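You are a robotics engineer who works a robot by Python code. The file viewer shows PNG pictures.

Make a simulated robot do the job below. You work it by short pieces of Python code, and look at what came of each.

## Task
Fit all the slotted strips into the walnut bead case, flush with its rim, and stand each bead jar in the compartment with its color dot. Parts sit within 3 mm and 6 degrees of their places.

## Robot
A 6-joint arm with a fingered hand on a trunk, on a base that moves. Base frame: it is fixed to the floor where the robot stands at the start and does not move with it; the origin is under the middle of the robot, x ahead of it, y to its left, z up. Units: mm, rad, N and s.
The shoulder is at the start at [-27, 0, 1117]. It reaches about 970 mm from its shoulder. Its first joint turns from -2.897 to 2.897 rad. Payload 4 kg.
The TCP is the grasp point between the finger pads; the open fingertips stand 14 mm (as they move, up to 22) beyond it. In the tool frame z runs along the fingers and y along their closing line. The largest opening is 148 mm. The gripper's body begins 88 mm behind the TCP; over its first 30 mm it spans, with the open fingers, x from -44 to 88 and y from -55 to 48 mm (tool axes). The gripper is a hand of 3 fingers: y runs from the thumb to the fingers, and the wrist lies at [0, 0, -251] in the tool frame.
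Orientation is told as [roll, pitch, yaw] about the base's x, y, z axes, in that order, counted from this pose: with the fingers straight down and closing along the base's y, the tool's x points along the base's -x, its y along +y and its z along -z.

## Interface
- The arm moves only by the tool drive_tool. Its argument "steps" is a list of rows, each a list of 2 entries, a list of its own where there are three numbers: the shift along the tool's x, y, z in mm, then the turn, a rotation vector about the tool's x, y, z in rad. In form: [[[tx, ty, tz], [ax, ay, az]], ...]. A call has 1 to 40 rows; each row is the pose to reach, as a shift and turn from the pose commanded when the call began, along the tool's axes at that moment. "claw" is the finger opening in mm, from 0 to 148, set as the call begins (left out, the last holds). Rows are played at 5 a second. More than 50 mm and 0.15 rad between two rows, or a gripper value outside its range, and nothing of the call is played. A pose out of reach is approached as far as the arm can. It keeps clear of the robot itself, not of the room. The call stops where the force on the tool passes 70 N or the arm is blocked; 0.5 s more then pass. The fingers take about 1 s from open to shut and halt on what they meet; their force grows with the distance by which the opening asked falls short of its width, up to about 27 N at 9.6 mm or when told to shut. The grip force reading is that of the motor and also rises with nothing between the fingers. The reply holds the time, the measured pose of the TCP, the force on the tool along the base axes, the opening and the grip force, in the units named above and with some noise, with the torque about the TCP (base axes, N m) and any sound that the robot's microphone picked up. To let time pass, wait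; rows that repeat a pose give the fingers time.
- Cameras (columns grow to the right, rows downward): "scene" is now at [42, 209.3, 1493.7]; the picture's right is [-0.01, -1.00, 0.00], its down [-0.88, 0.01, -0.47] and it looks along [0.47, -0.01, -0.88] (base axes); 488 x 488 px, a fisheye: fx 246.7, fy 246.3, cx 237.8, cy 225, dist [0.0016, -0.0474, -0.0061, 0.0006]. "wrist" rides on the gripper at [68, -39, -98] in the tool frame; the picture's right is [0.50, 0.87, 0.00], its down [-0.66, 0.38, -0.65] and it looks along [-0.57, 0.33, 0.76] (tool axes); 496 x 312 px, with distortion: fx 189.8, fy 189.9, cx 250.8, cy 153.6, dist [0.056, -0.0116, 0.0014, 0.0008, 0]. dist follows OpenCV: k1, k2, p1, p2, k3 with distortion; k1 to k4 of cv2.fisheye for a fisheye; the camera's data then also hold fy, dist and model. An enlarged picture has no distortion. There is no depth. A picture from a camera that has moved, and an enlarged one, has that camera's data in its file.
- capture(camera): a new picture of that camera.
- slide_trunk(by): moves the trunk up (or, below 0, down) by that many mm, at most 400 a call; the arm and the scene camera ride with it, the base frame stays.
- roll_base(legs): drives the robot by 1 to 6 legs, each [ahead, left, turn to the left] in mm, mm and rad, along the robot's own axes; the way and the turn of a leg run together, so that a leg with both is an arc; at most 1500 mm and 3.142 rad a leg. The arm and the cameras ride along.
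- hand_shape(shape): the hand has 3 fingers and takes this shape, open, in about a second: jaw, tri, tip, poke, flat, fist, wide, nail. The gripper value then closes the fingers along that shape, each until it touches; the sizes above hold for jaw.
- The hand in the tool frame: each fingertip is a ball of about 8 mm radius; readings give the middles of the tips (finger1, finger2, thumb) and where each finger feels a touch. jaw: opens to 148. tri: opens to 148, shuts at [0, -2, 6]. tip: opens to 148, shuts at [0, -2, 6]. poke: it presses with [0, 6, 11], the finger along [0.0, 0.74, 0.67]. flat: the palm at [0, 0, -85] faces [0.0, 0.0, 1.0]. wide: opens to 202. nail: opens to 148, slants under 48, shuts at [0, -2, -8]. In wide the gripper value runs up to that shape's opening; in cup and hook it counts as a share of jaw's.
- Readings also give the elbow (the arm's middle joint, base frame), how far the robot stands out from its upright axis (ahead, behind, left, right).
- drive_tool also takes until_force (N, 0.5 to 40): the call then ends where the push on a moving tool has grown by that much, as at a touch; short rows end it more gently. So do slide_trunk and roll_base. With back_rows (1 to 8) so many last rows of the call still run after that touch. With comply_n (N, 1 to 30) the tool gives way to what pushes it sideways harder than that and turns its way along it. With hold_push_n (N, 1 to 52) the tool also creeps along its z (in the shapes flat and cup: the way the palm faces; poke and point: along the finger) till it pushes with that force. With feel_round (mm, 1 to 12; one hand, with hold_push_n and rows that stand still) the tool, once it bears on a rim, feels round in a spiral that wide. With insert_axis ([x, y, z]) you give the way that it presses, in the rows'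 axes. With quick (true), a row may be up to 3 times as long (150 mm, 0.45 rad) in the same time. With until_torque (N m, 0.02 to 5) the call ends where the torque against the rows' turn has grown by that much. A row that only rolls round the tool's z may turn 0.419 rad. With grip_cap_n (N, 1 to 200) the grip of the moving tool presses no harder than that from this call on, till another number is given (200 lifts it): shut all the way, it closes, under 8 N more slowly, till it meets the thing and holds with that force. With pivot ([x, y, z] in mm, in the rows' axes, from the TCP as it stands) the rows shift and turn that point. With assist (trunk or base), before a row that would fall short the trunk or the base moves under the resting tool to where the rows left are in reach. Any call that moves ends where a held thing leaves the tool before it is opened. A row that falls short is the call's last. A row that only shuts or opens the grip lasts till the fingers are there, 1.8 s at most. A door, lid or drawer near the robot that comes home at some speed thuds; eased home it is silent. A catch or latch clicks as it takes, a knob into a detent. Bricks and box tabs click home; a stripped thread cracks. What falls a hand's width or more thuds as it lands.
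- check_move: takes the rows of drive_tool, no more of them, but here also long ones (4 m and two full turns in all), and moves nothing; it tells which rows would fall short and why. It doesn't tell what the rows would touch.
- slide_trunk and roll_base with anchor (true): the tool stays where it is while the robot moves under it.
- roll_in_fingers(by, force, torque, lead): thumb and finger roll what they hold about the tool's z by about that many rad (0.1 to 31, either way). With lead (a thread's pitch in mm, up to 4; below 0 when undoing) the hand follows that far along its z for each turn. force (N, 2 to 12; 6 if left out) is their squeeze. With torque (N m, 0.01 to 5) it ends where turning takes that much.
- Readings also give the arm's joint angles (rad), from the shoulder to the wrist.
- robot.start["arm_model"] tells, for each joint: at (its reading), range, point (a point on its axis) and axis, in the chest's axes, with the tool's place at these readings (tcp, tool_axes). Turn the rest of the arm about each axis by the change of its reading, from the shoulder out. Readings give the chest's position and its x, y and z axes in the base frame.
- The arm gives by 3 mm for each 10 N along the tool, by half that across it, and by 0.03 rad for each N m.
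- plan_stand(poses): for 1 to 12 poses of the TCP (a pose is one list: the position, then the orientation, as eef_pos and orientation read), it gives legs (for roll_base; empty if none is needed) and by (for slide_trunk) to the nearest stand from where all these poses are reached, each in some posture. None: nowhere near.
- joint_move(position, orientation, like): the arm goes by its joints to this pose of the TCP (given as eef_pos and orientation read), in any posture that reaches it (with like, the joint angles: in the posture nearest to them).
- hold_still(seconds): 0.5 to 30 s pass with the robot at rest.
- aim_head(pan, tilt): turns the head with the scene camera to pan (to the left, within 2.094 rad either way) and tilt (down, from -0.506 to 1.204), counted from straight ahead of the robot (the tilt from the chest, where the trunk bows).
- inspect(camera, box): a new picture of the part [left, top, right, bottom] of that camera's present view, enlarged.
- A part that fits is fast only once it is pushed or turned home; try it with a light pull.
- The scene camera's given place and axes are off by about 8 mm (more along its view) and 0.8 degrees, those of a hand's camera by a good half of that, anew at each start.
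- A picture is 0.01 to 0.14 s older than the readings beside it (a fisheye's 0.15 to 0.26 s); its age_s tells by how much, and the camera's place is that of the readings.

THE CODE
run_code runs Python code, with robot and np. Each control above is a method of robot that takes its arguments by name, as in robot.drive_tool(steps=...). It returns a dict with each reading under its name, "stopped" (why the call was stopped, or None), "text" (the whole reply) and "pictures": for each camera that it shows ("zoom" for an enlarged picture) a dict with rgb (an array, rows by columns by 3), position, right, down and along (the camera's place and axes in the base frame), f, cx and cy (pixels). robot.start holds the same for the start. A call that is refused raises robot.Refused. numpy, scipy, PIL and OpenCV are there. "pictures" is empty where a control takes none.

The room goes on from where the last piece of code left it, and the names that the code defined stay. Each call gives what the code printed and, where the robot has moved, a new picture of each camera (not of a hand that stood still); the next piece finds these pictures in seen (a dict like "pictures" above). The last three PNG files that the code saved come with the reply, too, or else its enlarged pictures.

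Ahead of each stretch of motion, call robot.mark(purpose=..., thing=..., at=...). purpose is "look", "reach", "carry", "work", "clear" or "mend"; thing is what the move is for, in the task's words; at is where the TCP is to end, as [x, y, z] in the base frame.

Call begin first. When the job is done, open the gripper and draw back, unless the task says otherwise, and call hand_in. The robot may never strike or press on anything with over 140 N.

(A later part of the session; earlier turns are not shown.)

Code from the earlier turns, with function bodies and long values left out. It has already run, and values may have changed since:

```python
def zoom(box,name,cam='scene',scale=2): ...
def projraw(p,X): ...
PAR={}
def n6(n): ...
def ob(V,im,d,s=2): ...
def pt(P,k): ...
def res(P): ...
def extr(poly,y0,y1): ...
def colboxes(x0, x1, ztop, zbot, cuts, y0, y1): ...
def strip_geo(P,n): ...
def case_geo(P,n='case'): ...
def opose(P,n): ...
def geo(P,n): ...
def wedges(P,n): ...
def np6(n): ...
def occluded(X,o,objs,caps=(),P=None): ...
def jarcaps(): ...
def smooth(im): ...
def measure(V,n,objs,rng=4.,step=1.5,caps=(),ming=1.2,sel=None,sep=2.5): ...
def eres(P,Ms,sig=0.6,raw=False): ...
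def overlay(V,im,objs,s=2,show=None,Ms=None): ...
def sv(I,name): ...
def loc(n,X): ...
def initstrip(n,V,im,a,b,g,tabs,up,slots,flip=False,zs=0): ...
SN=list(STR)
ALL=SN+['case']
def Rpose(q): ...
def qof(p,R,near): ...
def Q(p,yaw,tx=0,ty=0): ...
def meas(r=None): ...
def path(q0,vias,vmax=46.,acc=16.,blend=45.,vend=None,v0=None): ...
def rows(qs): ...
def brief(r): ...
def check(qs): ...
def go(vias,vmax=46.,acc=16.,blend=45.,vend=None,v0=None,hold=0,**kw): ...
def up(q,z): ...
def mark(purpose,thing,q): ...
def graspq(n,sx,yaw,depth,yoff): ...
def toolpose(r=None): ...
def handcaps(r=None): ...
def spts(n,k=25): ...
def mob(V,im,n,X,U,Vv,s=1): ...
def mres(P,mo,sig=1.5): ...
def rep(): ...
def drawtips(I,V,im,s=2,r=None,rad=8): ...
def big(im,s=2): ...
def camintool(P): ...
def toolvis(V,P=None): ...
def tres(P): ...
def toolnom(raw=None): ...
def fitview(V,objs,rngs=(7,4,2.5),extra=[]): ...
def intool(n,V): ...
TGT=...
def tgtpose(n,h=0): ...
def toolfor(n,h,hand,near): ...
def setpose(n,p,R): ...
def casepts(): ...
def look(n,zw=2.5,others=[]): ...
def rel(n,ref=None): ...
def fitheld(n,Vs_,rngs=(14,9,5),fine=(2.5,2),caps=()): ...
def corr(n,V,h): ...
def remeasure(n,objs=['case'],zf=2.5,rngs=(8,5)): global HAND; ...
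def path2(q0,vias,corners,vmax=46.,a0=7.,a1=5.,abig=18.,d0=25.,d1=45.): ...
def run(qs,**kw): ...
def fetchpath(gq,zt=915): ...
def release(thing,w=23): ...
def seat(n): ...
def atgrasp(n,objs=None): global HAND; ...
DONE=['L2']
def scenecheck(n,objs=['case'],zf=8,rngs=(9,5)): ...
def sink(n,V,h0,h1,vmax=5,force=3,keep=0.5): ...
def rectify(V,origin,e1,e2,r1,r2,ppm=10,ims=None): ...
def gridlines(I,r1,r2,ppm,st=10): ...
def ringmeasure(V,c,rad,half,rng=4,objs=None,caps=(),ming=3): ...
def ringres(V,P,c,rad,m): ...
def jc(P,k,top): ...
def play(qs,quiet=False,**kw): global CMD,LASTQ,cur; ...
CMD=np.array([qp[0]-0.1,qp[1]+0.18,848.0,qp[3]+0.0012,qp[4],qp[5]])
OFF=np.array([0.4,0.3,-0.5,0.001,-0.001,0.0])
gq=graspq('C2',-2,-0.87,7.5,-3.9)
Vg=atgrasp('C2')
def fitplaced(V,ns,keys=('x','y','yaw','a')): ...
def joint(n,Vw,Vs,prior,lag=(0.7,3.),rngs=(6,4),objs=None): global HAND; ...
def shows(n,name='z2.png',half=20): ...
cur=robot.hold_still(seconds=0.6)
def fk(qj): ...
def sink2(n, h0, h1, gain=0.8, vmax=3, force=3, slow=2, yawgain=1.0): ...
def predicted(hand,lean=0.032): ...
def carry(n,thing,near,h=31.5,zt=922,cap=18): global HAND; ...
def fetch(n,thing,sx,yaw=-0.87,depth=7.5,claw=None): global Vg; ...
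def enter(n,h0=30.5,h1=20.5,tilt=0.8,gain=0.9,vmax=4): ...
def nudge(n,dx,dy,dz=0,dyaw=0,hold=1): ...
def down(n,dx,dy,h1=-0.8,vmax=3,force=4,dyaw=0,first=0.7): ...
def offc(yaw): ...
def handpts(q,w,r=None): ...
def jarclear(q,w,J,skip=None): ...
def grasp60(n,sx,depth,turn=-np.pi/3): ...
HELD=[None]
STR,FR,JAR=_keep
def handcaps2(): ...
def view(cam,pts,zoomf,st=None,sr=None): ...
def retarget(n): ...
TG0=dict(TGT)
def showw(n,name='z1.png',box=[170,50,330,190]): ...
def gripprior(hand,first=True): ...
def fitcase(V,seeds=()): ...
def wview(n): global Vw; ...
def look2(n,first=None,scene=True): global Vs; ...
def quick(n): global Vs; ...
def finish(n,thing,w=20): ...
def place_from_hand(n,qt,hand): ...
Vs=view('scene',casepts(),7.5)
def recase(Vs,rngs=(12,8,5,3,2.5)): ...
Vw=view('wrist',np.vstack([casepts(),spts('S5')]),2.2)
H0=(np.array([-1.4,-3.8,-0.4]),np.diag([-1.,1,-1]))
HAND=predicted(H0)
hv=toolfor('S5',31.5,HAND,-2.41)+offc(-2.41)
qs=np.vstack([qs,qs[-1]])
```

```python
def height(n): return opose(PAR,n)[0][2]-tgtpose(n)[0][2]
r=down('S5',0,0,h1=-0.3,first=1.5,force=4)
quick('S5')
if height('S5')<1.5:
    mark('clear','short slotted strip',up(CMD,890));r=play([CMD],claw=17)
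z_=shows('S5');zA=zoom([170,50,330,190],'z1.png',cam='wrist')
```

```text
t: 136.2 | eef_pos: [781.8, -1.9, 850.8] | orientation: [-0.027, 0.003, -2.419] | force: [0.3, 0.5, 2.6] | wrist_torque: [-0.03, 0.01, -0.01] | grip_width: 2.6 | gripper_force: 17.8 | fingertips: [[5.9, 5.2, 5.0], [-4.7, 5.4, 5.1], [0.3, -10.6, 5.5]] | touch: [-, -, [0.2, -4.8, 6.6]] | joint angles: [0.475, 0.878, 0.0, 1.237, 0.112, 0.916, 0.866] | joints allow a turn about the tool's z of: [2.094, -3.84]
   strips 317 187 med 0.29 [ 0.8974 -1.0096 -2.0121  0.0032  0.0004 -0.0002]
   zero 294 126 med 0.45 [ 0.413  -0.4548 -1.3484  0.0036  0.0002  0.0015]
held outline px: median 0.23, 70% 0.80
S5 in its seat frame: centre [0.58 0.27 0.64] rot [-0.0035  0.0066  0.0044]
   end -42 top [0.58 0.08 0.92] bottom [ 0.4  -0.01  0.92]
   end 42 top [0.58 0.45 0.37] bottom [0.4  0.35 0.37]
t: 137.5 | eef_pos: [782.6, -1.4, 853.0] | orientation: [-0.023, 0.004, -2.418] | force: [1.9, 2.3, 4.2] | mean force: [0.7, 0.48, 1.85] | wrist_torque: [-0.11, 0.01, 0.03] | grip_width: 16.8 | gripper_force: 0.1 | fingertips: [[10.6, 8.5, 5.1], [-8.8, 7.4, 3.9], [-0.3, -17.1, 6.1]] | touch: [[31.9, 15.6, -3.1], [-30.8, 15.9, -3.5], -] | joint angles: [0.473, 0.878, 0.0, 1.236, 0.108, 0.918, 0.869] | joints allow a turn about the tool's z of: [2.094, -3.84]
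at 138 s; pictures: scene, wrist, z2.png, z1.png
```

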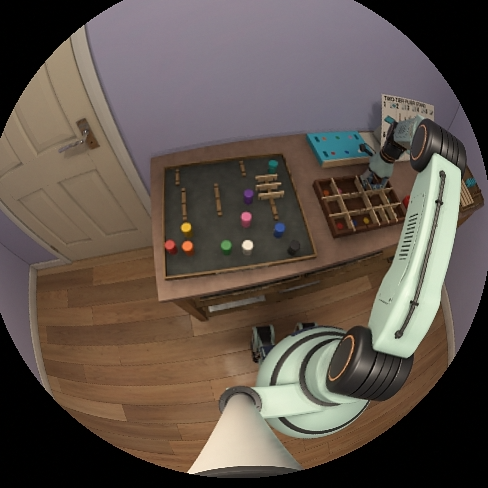

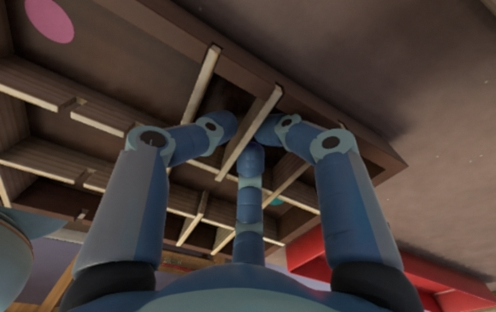

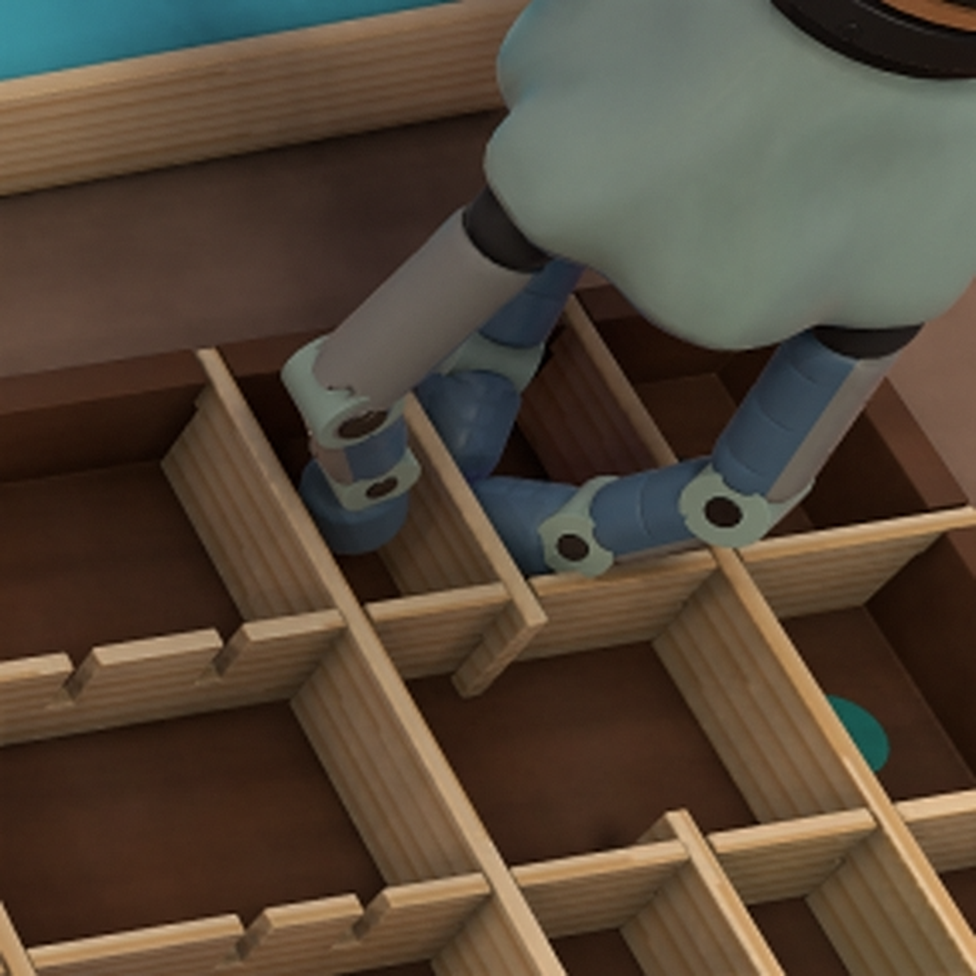

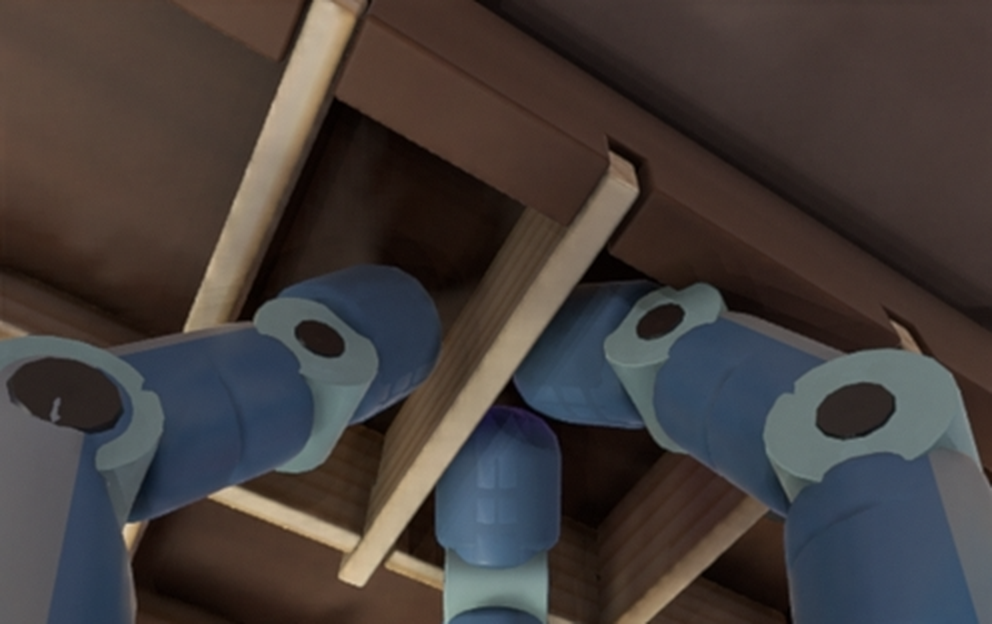

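```python
def drawback(n,dz=30):
    r=play(path(CMD,[up(CMD,CMD[2]+dz)],vmax=14,acc=5,v0=3,vend=8))
    tips=np.array(cur['fingertips']);assert np.linalg.norm(tips[:,:2],axis=1).min()>14 and 'touch' not in cur['text'],'fingers not free'
def seated(n):
    # is the strip's outline still at its seat in the wrist view?
    V=view('wrist',np.vstack([casepts(),spts(n)]),2.2);HELD[0]=None;fitcase(V)
    m=measure(V,n,ALL,6,silonly=True,ming=4);e=abs(eres(PAR,[m],raw=True));print(n,'outline at seat: px median %.2f of %d'%(np.median(e),len(e)));return np.median(e)<1.6 and len(e)>10
def fetchpath(gq,zt=915):
    q=gq+OFF;d=zt-CMD[2]
    return path2(CMD,[up(CMD,zt),up(q,zt),q],[(d-22 if d>50 else d-2,70),(70,zt-q[2]-40)],a0=7 if d>50 else 14)
DONE.append('S5');seat('S5');HELD[0]=None
drawback('S5')
assert seated('S5')
fetch('S3','two-slot short strip',0,depth=3.5,claw=21)
zz=zoom([170,50,330,190],'z1.png',cam='wrist');sv(overlay(Vg,zz,[k for k in SN if k not in DONE]),'z1.png')
zs2=zoom([305,165,410,245],'z2.png')
```

```text
t: 138.8 | eef_pos: [782.6, -1.2, 880.4] | orientation: [-0.027, 0.002, -2.418] | force: [0.6, -1.0, 0.1] | wrist_torque: [0.0, -0.01, 0.02] | grip_width: 17.2 | gripper_force: 0.1 | fingertips: [[14.5, 9.1, 6.3], [-16.3, 8.2, 7.3], [-0.3, -17.1, 6.1]] | joint angles: [0.478, 0.834, 0.0, 1.234, 0.108, 0.965, 0.869] | joints allow a turn about the tool's z of: [2.094, -3.84]
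   strips 328 206 med 0.23 [ 1.2452 -1.6869 -0.3573  0.0011  0.0017 -0.0014]
   zero 328 206 med 0.23 [ 1.2458 -1.6857 -0.357   0.0011  0.0017 -0.0014]
S5 outline at seat: px median 1.16 of 28
t: 142.8 | eef_pos: [548.3, 293.7, 853.3] | orientation: [0.0, -0.005, -0.881] | force: [0.3, -0.1, 0.6] | wrist_torque: [-0.03, 0.06, 0.05] | grip_width: 19.0 | gripper_force: 0.1 | fingertips: [[15.8, 9.4, 5.4], [-15.2, 9.0, 5.7], [0.1, -17.4, 5.9]] | touch: [-, -, [1.9, -19.3, 15.7]] | joint angles: [-0.182, 0.639, 0.0, 1.723, -0.049, 0.644, 0.087] | joints allow a turn about the tool's z of: [2.793, -2.967]
v62w 186 med 0.25 [ 0.5911 -0.7209 -1.0952  0.0005  0.0014  0.0015]
strip in tool [ 0.74 -4.29  1.46] x axis [-1.      0.0001  0.0012] vis-cmd [ 0.37 -0.62 -0.53] [-0.0011  0.0015 -0.0025]
at 143 s; pictures: scene, wrist, z1.png, z2.png
```

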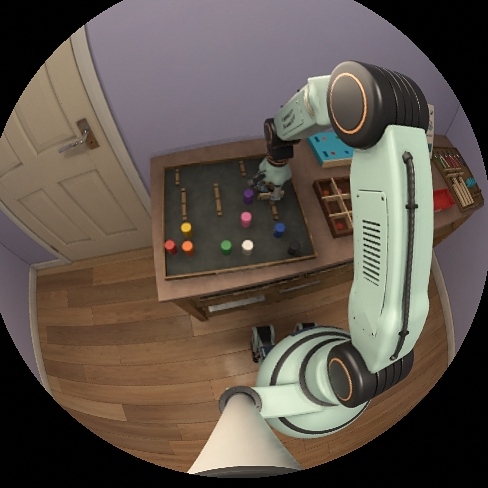

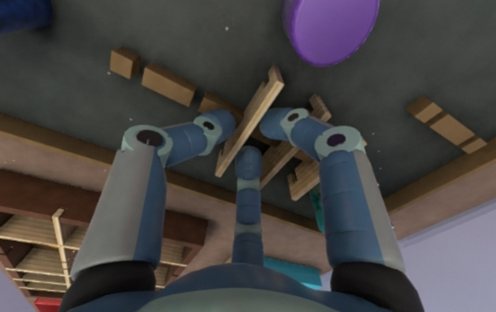

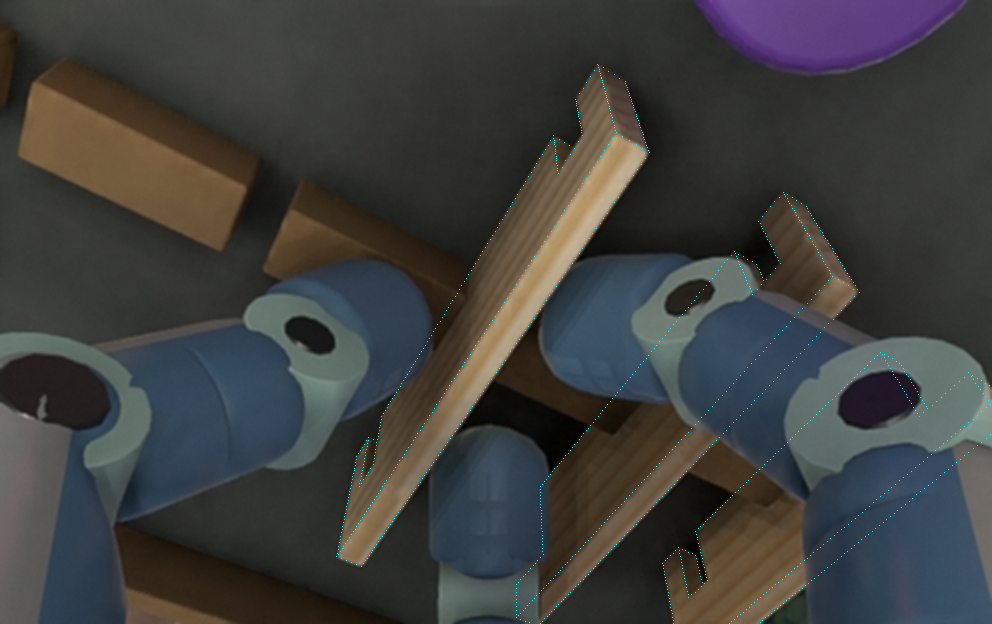

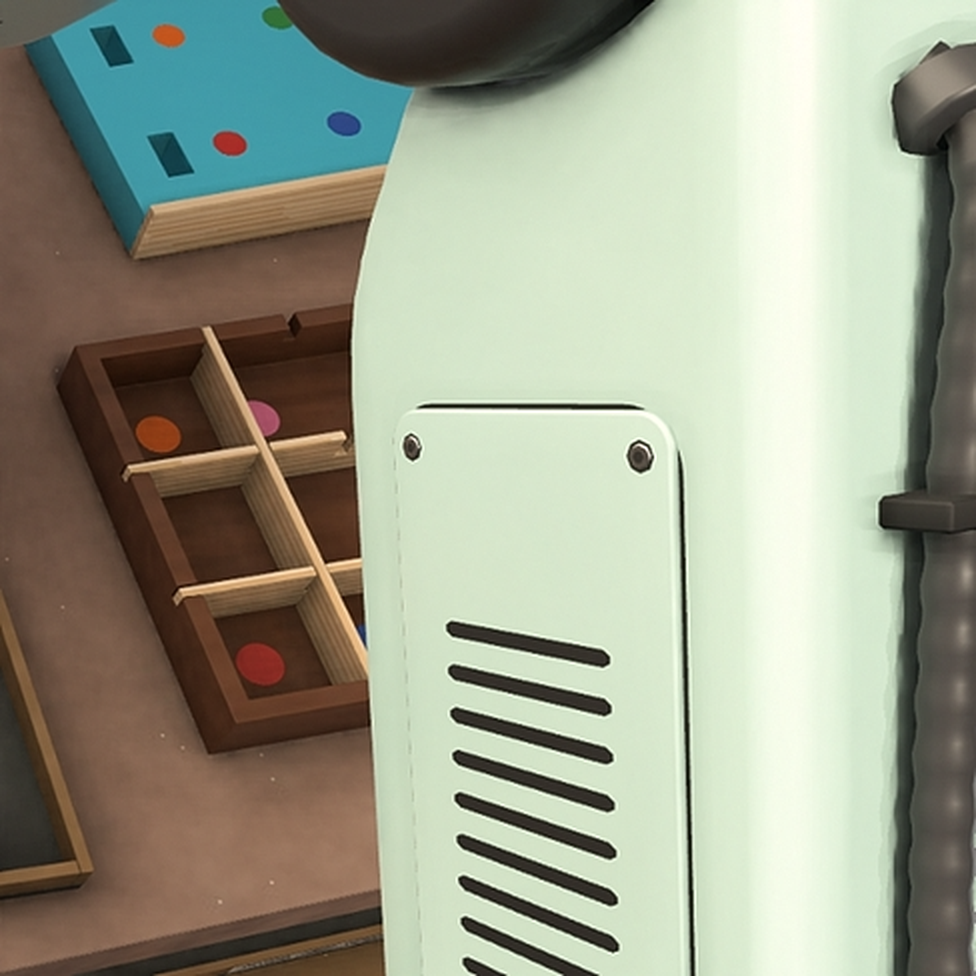

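```python
mark('reach','two-slot short strip',up(CMD,CMD[2]+2.3))
r=play(np.array([up(CMD,CMD[2]+2.3)]))
Vg=atgrasp('S3');H0=HAND
assert 'touch' not in cur['text']
r=play([CMD],claw=0,grip_cap_n=18)
zz=zoom([170,50,330,190],'z1.png',cam='wrist')
```

```text
t: 143.2 | eef_pos: [548.4, 293.6, 854.3] | orientation: [0.0, -0.005, -0.881] | force: [0.3, 0.6, 0.2] | wrist_torque: [0.03, -0.01, 0.02] | grip_width: 19.0 | gripper_force: 0.2 | fingertips: [[15.8, 9.4, 5.4], [-15.2, 9.0, 5.7], [0.1, -17.4, 5.9]] | joint angles: [-0.182, 0.637, 0.0, 1.723, -0.049, 0.644, 0.087] | joints allow a turn about the tool's z of: [2.793, -2.967]
v63w 178 med 0.3 [ 0.5932  0.9422  0.3795 -0.0002  0.0025  0.0006]
strip in tool [ 0.52 -4.52  2.53] x axis [-1.      0.0006  0.0042] vis-cmd [ 0.4  -0.3  -1.76] [-0.0016 -0.0012 -0.0041]
t: 144.3 | eef_pos: [548.4, 293.5, 854.2] | orientation: [0.0, -0.005, -0.881] | force: [-0.4, -0.4, 0.2] | mean force: [-0.19, -0.28, 0.2] | wrist_torque: [-0.01, -0.01, 0.01] | grip_width: 3.8 | gripper_force: 18.0 | fingertips: [[5.7, 5.3, 6.4], [-5.6, 5.1, 6.1], [0.1, -12.2, 5.4]] | touch: [[2.3, 0.8, 5.7], [-2.7, 1.5, 6.3], [0.1, -6.2, 6.0]] | joint angles: [-0.182, 0.635, 0.0, 1.723, -0.049, 0.644, 0.087] | joints allow a turn about the tool's z of: [2.793, -2.967]
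at 144 s; pictures: scene, wrist, z1.png
```

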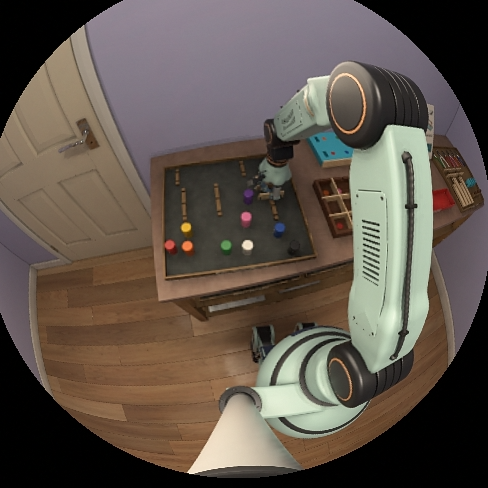

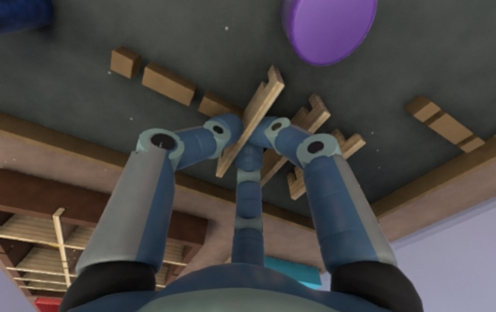

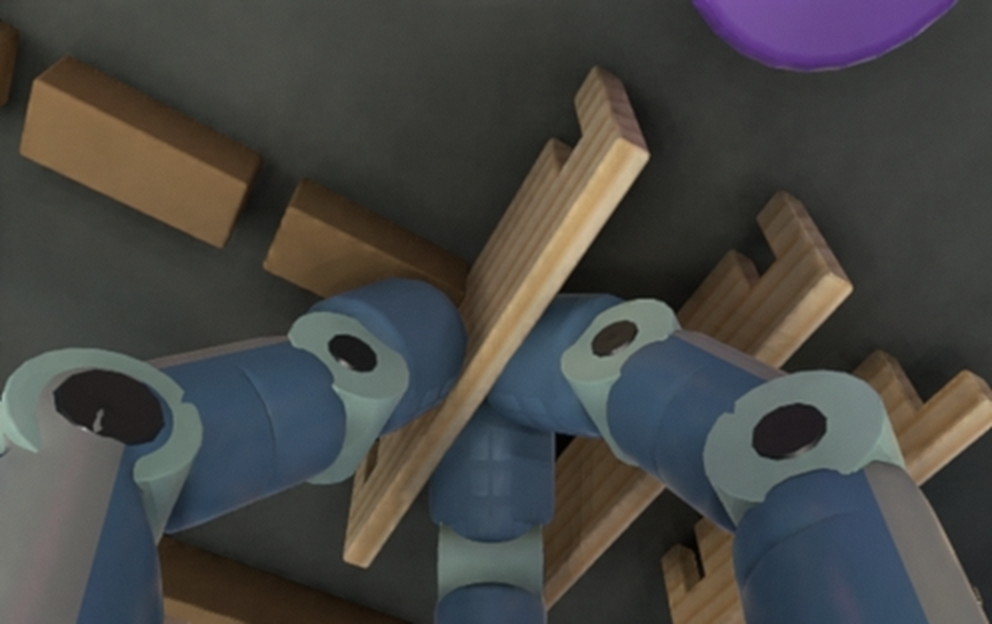

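```python
import inspect as _insp
TGT['S3']=TG0['S3']=(-14,-4,-np.pi/2)
n='S3';near=-2.41;zt=922
HELD[0]=n;HAND=predicted(H0)
hv=toolfor(n,31.5,HAND,near)+offc(near);print(hv)
qs=path2(CMD,[up(CMD,zt),up(hv,zt),hv],[(zt-CMD[2]-34,70),(70,zt-hv[2]-18)],a0=6,a1=4.5,d1=35);qs=np.vstack([qs,qs[-1]])
print(len(qs),check(qs))
print(np.round(qs[:,:4],1))
assert abs(hv[3]-near)<0.1
mark('carry','two-slot short strip',toolfor(n,0,HAND,near))
run(qs)
look2(n,first=H0)
fitplaced([Vw,Vs],['L1','L2']);retarget(n);rel(n)
showw(n);shows(n)
```

```text
[688.7696   3.737  884.9601  -2.4227   0.0244   0.0271]
20 every row is in reach
[[547.8 294.5 860.1  -0.9]
 [547.8 294.5 870.3  -0.9]
 [547.8 294.5 886.7  -0.9]
 [552.3 285.1 913.2  -0.9]
 [564.4 260.3 921.8  -1.1]
 [576.7 234.9 922.   -1.2]
 [589.  209.6 922.   -1.3]
 [601.2 184.2 922.   -1.5]
 [613.5 158.9 922.   -1.6]
 [625.8 133.5 922.   -1.7]
 [638.1 108.2 922.   -1.9]
 [650.4  82.8 922.   -2. ]
 [662.7  57.5 922.   -2.1]
 [674.8  32.5 921.5  -2.3]
 [683.4  14.7 917.6  -2.4]
 [688.1   5.1 909.2  -2.4]
 [688.8   3.7 897.1  -2.4]
 [688.8   3.7 889.   -2.4]
 [688.8   3.7 885.   -2.4]
 [688.8   3.7 885.   -2.4]]
t: 148.5 | eef_pos: [690.3, 1.9, 884.8] | orientation: [-0.036, -0.002, -2.423] | force: [0.5, -0.2, -0.9] | wrist_torque: [-0.02, 0.0, 0.03] | grip_width: 3.2 | gripper_force: 17.9 | fingertips: [[5.3, 3.5, 4.0], [-6.0, 3.6, 4.5], [0.6, -11.4, 6.2]] | touch: [-, -, [0.2, -6.1, 6.1]] | joint angles: [0.459, 0.616, 0.0, 1.669, 0.131, 0.756, 0.859] | joints allow a turn about the tool's z of: [2.094, -3.84]
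   strips 313 173 med 0.37 [ 1.5725 -1.5416 -0.8495  0.0016  0.0015  0.0001]
   zero 305 170 med 0.38 [ 1.4381 -1.46   -0.7233  0.0018  0.0016  0.0004]
v65s 733 med 0.21 [ 0.0797 -0.1252  0.159  -0.      0.0001 -0.0001]
S3 wrist 89 0.29 scene 69 0.28 lag [0.12, -0.23, 1.78] prior res [0.  0.6 0. ] sd [0.0391 0.0812 0.2049 0.0011 0.002  0.0034]
in hand [ 0.51 -3.28  0.93] change [-0.01  0.58 -0.  ] [-0.006   0.0083  0.0092]
S3 in its seat frame: centre [ 0.24  1.69 30.3 ] rot [-0.0047  0.0128  0.0079]
   end -43 top [ 0.24  1.35 30.85] bottom [-0.11  1.22 30.85]
   end 43 top [ 0.23  2.03 29.75] bottom [-0.12  1.9  29.75]
  L1 374 off seat [ 0.57 -0.06 -0.2 ] [0.0033 0.     0.    ]
  L2 366 off seat [-0.16 -0.48 -0.24] [-0.0053 -0.      0.0015]
seat moved to [-13.82  -4.22]
S3 in its seat frame: centre [ 0.02  1.51 30.3 ] rot [-0.0047  0.0128  0.0079]
   end -43 top [ 0.03  1.17 30.85] bottom [-0.32  1.04 30.85]
   end 43 top [ 0.02  1.84 29.75] bottom [-0.33  1.71 29.75]
at 149 s; pictures: scene, wrist, z1.png, z2.png
```

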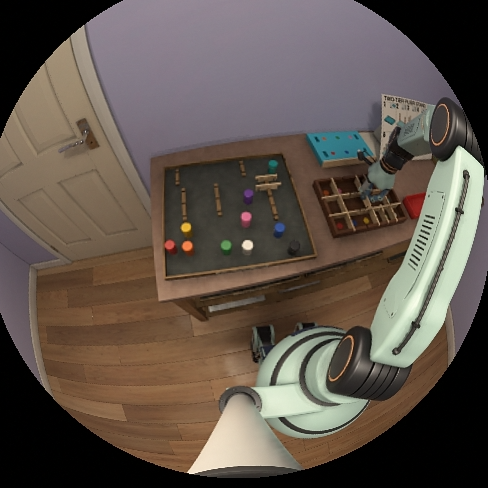

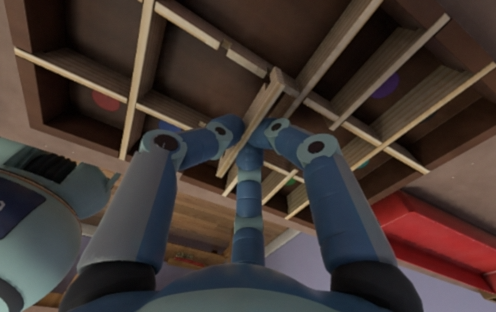

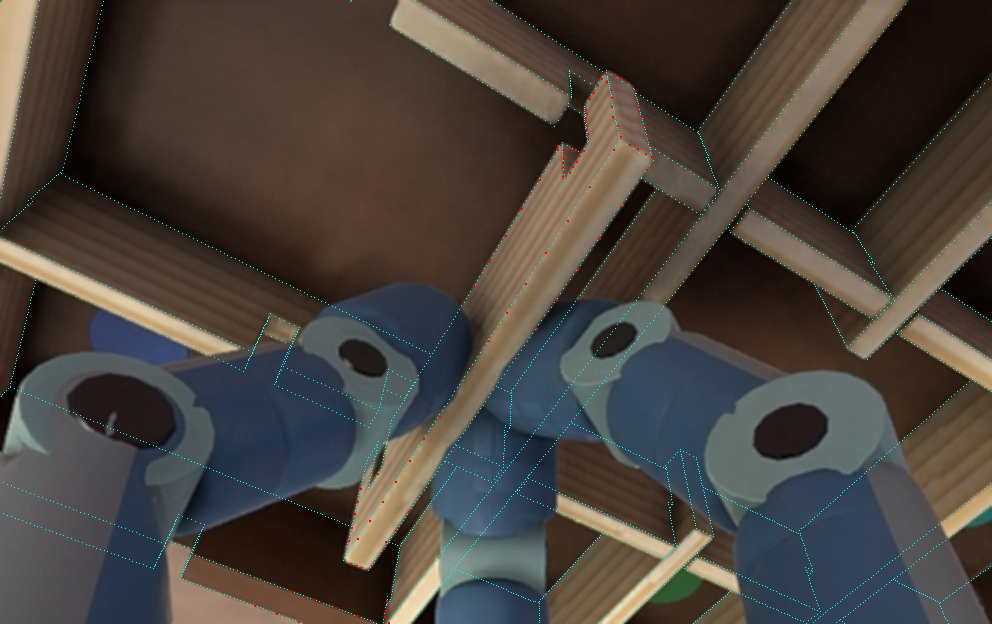

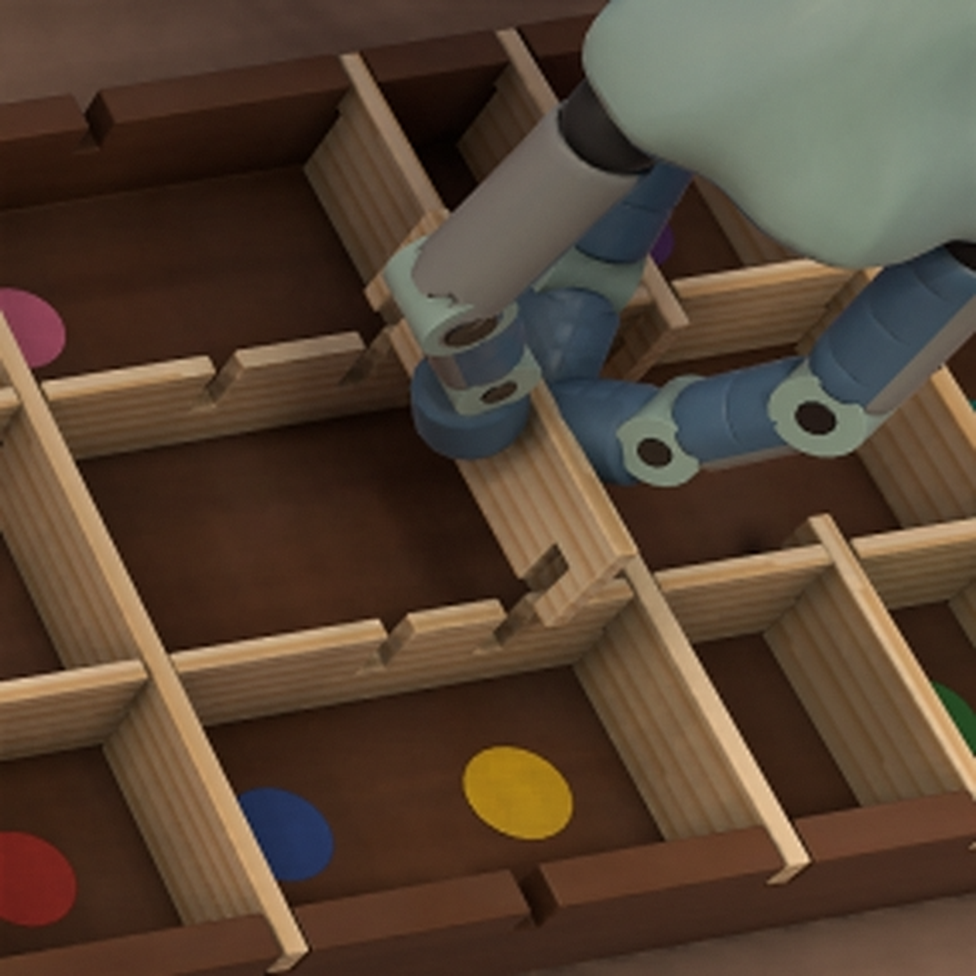

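```python
down('S3',0.25,-1.35,h1=20,first=0.6,force=3,dyaw=-0.007)
quick('S3');showw('S3')
```

```text
t: 150.0 | eef_pos: [686.3, 2.6, 874.4] | orientation: [-0.034, -0.001, -2.431] | force: [0.2, -0.6, 0.5] | wrist_torque: [-0.01, -0.01, 0.01] | grip_width: 3.2 | gripper_force: 17.9 | fingertips: [[5.3, 3.5, 4.0], [-6.0, 3.6, 4.5], [0.6, -11.4, 6.2]] | touch: [-, -, [0.0, -5.2, 5.9]] | joint angles: [0.456, 0.632, 0.0, 1.676, 0.133, 0.733, 0.867] | joints allow a turn about the tool's z of: [2.094, -3.84]
   strips 284 153 med 0.41 [ 1.0255 -1.0463 -0.7901  0.0007  0.0022 -0.0007]
   zero 284 161 med 0.36 [ 0.9438 -0.9237 -0.6887  0.0012  0.0021 -0.0003]
held outline px: median 0.39, 70% 0.62
S3 in its seat frame: centre [ 0.55 -0.6  20.31] rot [-0.0039  0.0128 -0.0004]
   end -43 top [ 0.56 -0.59 20.86] bottom [ 0.21 -0.7  20.86]
   end 43 top [ 0.55 -0.62 19.76] bottom [ 0.2  -0.73 19.77]
at 150 s; pictures: scene, wrist, z1.png
```

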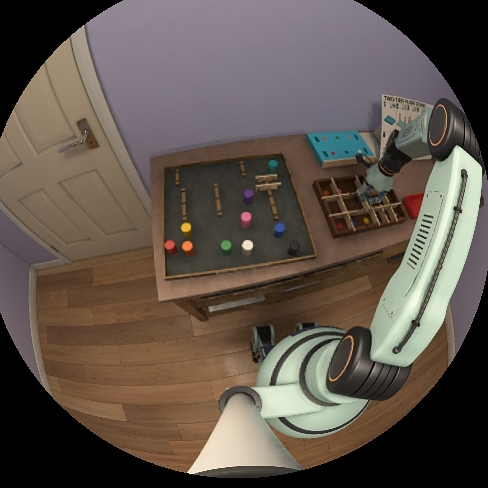

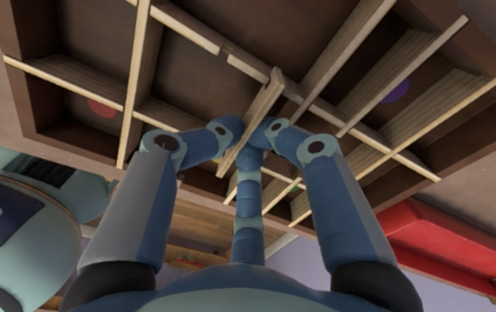

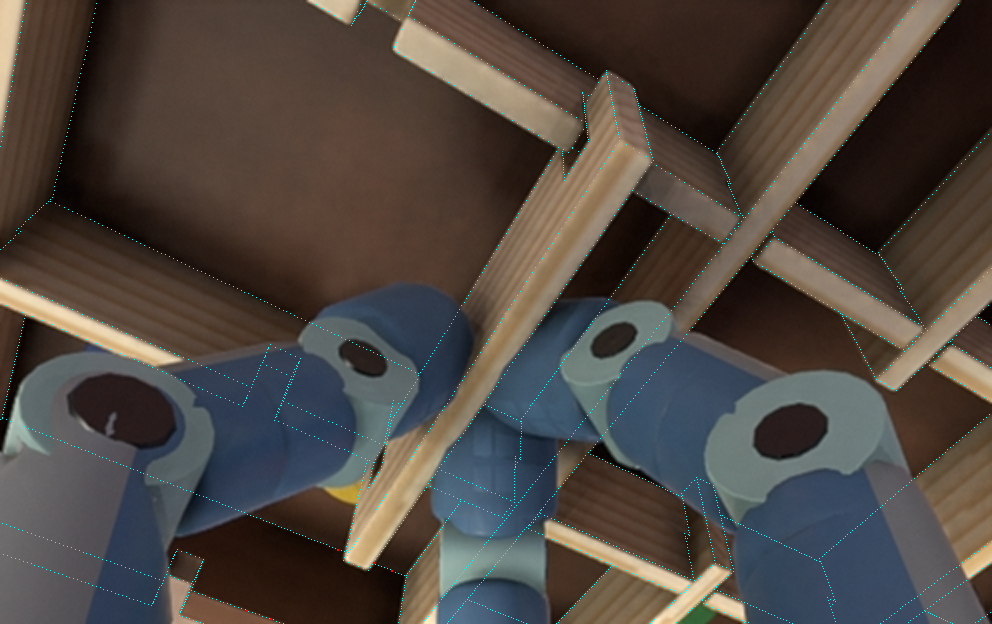

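```python
down('S3',-0.3,0.55,h1=15.3,first=0.8,force=3)
quick('S3')
```

```text
t: 151.1 | eef_pos: [686.7, 2.7, 870.3] | orientation: [-0.034, -0.001, -2.431] | force: [-0.2, 0.2, -0.3] | wrist_torque: [-0.01, -0.02, 0.01] | grip_width: 3.2 | gripper_force: 17.7 | fingertips: [[5.3, 3.5, 4.0], [-6.0, 3.6, 4.5], [0.6, -11.4, 6.2]] | touch: [-, -, [-0.1, -5.5, 5.6]] | joint angles: [0.456, 0.641, 0.0, 1.676, 0.134, 0.724, 0.866] | joints allow a turn about the tool's z of: [2.094, -3.84]
   strips 273 152 med 0.37 [ 1.1471 -0.5075 -0.8353  0.0007  0.0008 -0.0001]
   zero 273 152 med 0.35 [ 1.1499 -0.5084 -0.8512  0.0007  0.0008 -0.0001]
held outline px: median 0.39, 70% 0.70
S3 in its seat frame: centre [ 0.37 -0.01 15.34] rot [-0.0036  0.0124 -0.0002]
   end -43 top [ 0.37  0.   15.87] bottom [ 0.03 -0.09 15.87]
   end 43 top [ 0.37 -0.02 14.81] bottom [ 0.03 -0.11 14.81]
at 151 s; pictures: scene, wrist, 1103_zoom.png, 1106_zoom.png, 1107_zoom.png
```

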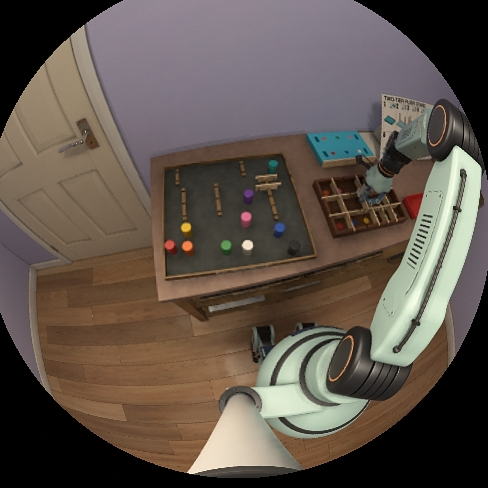

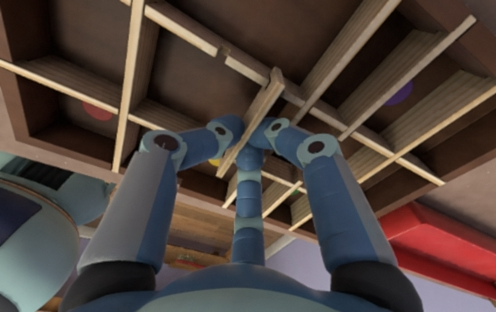

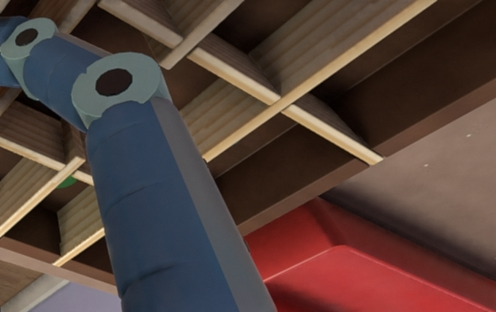

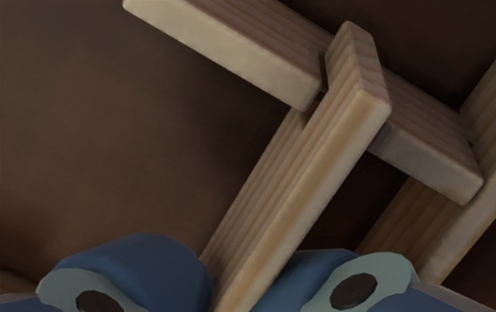

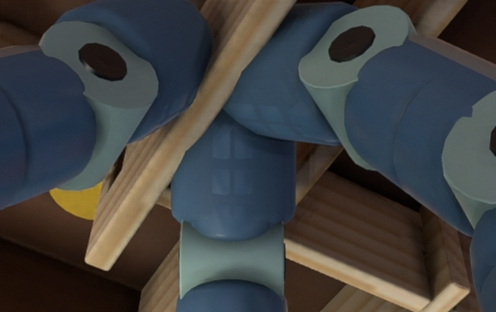

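```python
mark('work','two-slot short strip',up(CMD,CMD[2]-15.6))
down('S3',-0.1,0.0,h1=-0.3,first=1.5,force=4)
quick('S3');showw('S3');shows('S3')
```

```text
t: 152.9 | eef_pos: [688.1, 3.3, 853.8] | orientation: [-0.034, -0.001, -2.431] | force: [-0.5, -0.1, 1.5] | wrist_torque: [-0.01, 0.04, 0.01] | grip_width: 3.2 | gripper_force: 18.4 | fingertips: [[5.3, 3.5, 4.0], [-6.0, 3.6, 4.5], [0.6, -11.4, 6.2]] | touch: [-, -, [0.0, -6.1, 6.3]] | joint angles: [0.452, 0.67, 0.0, 1.672, 0.138, 0.698, 0.862] | joints allow a turn about the tool's z of: [2.094, -3.84]
   strips 226 139 med 0.24 [ 0.1837 -0.6002 -2.1712  0.0032  0.0009 -0.0016]
   zero 225 141 med 0.24 [ 0.162  -0.572  -2.1478  0.0033  0.0009 -0.0015]
held outline px: median 0.40, 70% 0.68
S3 in its seat frame: centre [-0.07 -0.05  0.25] rot [-0.0035  0.0136  0.0001]
   end -43 top [-0.06 -0.05  0.83] bottom [-0.43 -0.15  0.83]
   end 43 top [-0.07 -0.04 -0.33] bottom [-0.44 -0.14 -0.33]
at 153 s; pictures: scene, wrist, z1.png, z2.png
```

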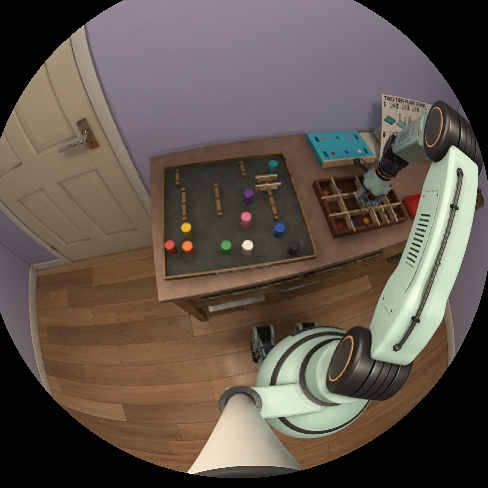

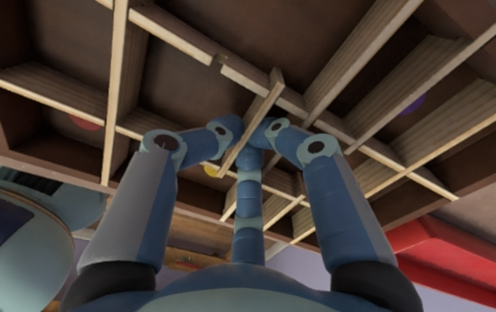

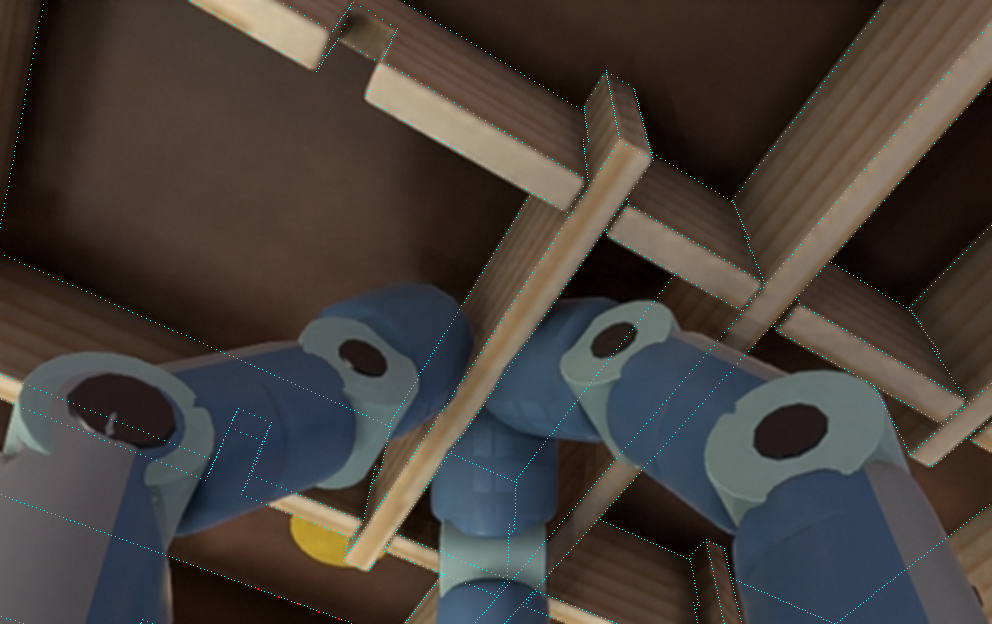

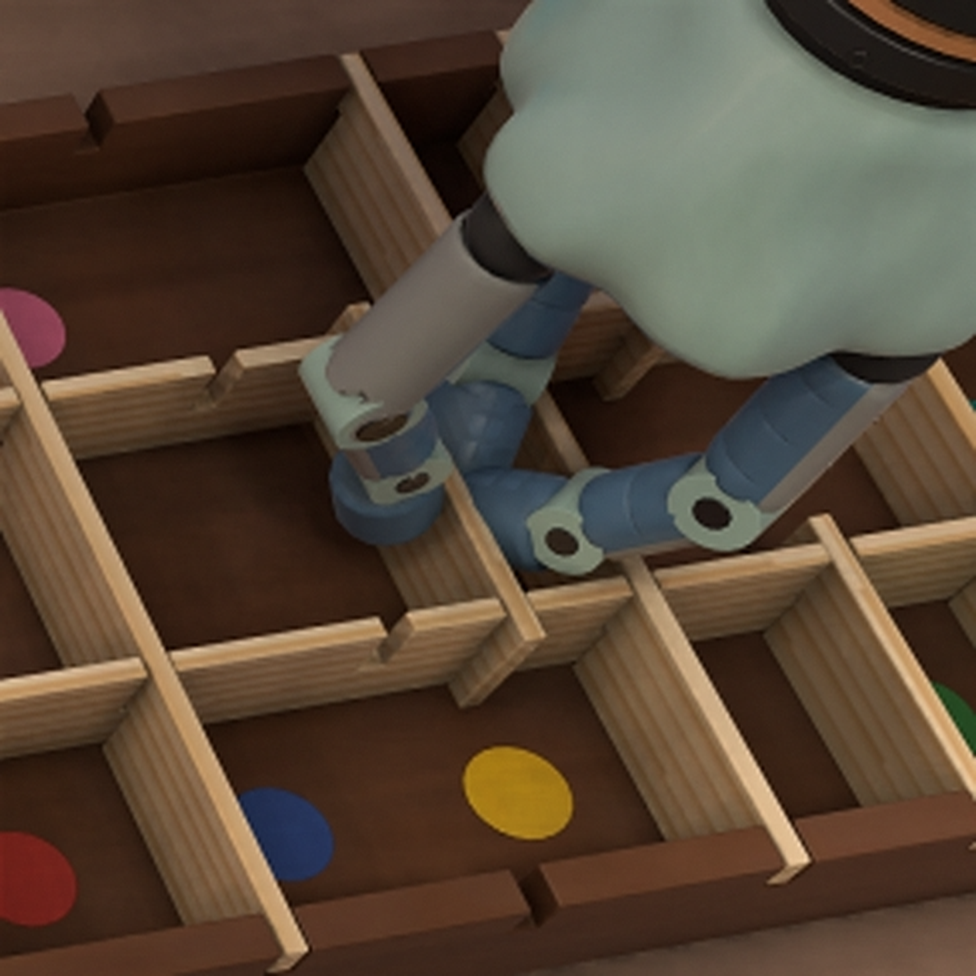

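```python
finish('S3','two-slot short strip',w=16)
print(cur['text'][:420])
assert 'touch' not in cur['text']
drawback('S3');print(seated('S3'))
gq=graspq('S2',-1,-0.87,2.5,-3.9);print(gq,jarclear(gq,16,JAR),jarclear(gq,20,JAR))
for k in ('S1','S2'): print(k,np.round(opose(PAR,k)[0],1),PAR[k+'_yaw'],STR[k],PAR[STR[k]['g']+'_L'])
```

```text
t: 154.2
eef_pos: [688.4, 3.8, 853.5]
orientation: [-0.034, 0.0, -2.431]
force: [0.6, 1.4, 1.2]
mean force: [0.33, 0.63, 1.18]
wrist_torque: [-0.02, 0.02, -0.02]
grip_width: 15.6
gripper_force: 0.0
shape: jaw
fingertips: [[11.8, 7.7, 5.5], [-11.5, 7.2, 5.2], [0.3, -16.7, 6.3]]
touch: [[31.7, 19.5, -1.9], [-31.8, 16.2, -2.0], -]
joint angles: [0.452, 0.672, 0.0, 1.67, 0.136, 0.698, 0.864]
elbow: [448.2, -12.1, 1350.6]
Traceback (most recent call last):
  File "code93", line 4, in <module>
    assert 'touch' not in cur['text']
           ^^^^^^^^^^^^^^^^^^^^^^^^^^
AssertionError
at 154 s; pictures: scene, wrist
```

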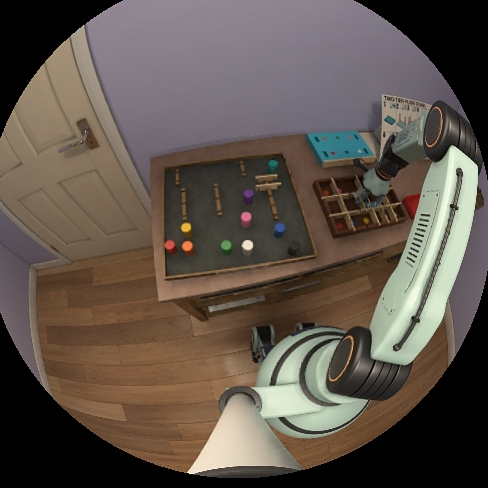

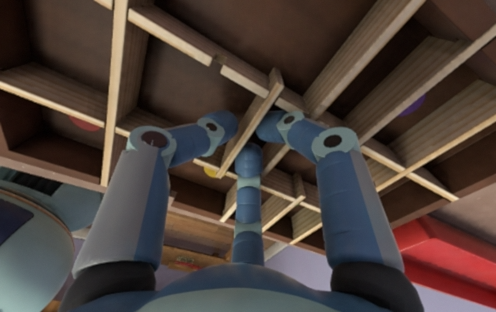

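```python
drawback('S3');print(seated('S3'))
gq=graspq('S2',-1,-0.87,2.5,-3.9);print(gq,jarclear(gq,16,JAR),jarclear(gq,20,JAR))
for k in ('S1','S2'): print(k,np.round(opose(PAR,k)[0],1),PAR[k+'_yaw'],STR[k],PAR[STR[k]['g']+'_L'])
Vs=view('scene',casepts(),7.5);recase(Vs)
raw=Vs['raw'];u=projraw(raw,opose(PAR,'S1')[0])[0];zoom([int(u[0]-30),int(u[1]-30),int(u[0]+30),int(u[1]+30)],'z1.png')
shows('S3',half=50)
```

```text
t: 155.5 | eef_pos: [687.6, 3.0, 884.2] | orientation: [-0.034, 0.0, -2.431] | force: [-0.1, 1.1, -0.3] | wrist_torque: [-0.01, 0.03, 0.0] | grip_width: 15.2 | gripper_force: 0.1 | fingertips: [[14.3, 7.4, 6.1], [-13.0, 7.6, 6.6], [0.3, -16.7, 6.3]] | joint angles: [0.457, 0.616, 0.0, 1.674, 0.131, 0.75, 0.869] | joints allow a turn about the tool's z of: [2.094, -3.84]
   strips 287 156 med 0.35 [ 1.3755  0.0927 -0.6849  0.0023  0.0021 -0.0005]
   zero 287 157 med 0.36 [ 1.3448  0.1314 -0.6528  0.0024  0.0021 -0.0004]
S3 outline at seat: px median 1.18 of 40
True
[575.8655 316.4244 854.5083  -0.8811   0.       0.    ] ('teal', 28.5) ('teal', 27.9)
S1 [600.  337.6 851.1] -0.8805444710600905 {'g': 'gS1', 'tabs': (1, 0), 'up': False, 'ns': 1} 75.1866471199015
S2 [572.2 314.7 851. ] 2.260444511080198 {'g': 'gS2', 'tabs': (1, 0), 'up': False, 'ns': 1} 83.18953609504763
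case moved [ 0.03  0.04 -0.  ] -0.0 med 0.21064974046771467
at 156 s; pictures: scene, wrist, z1.png, z2.png
```

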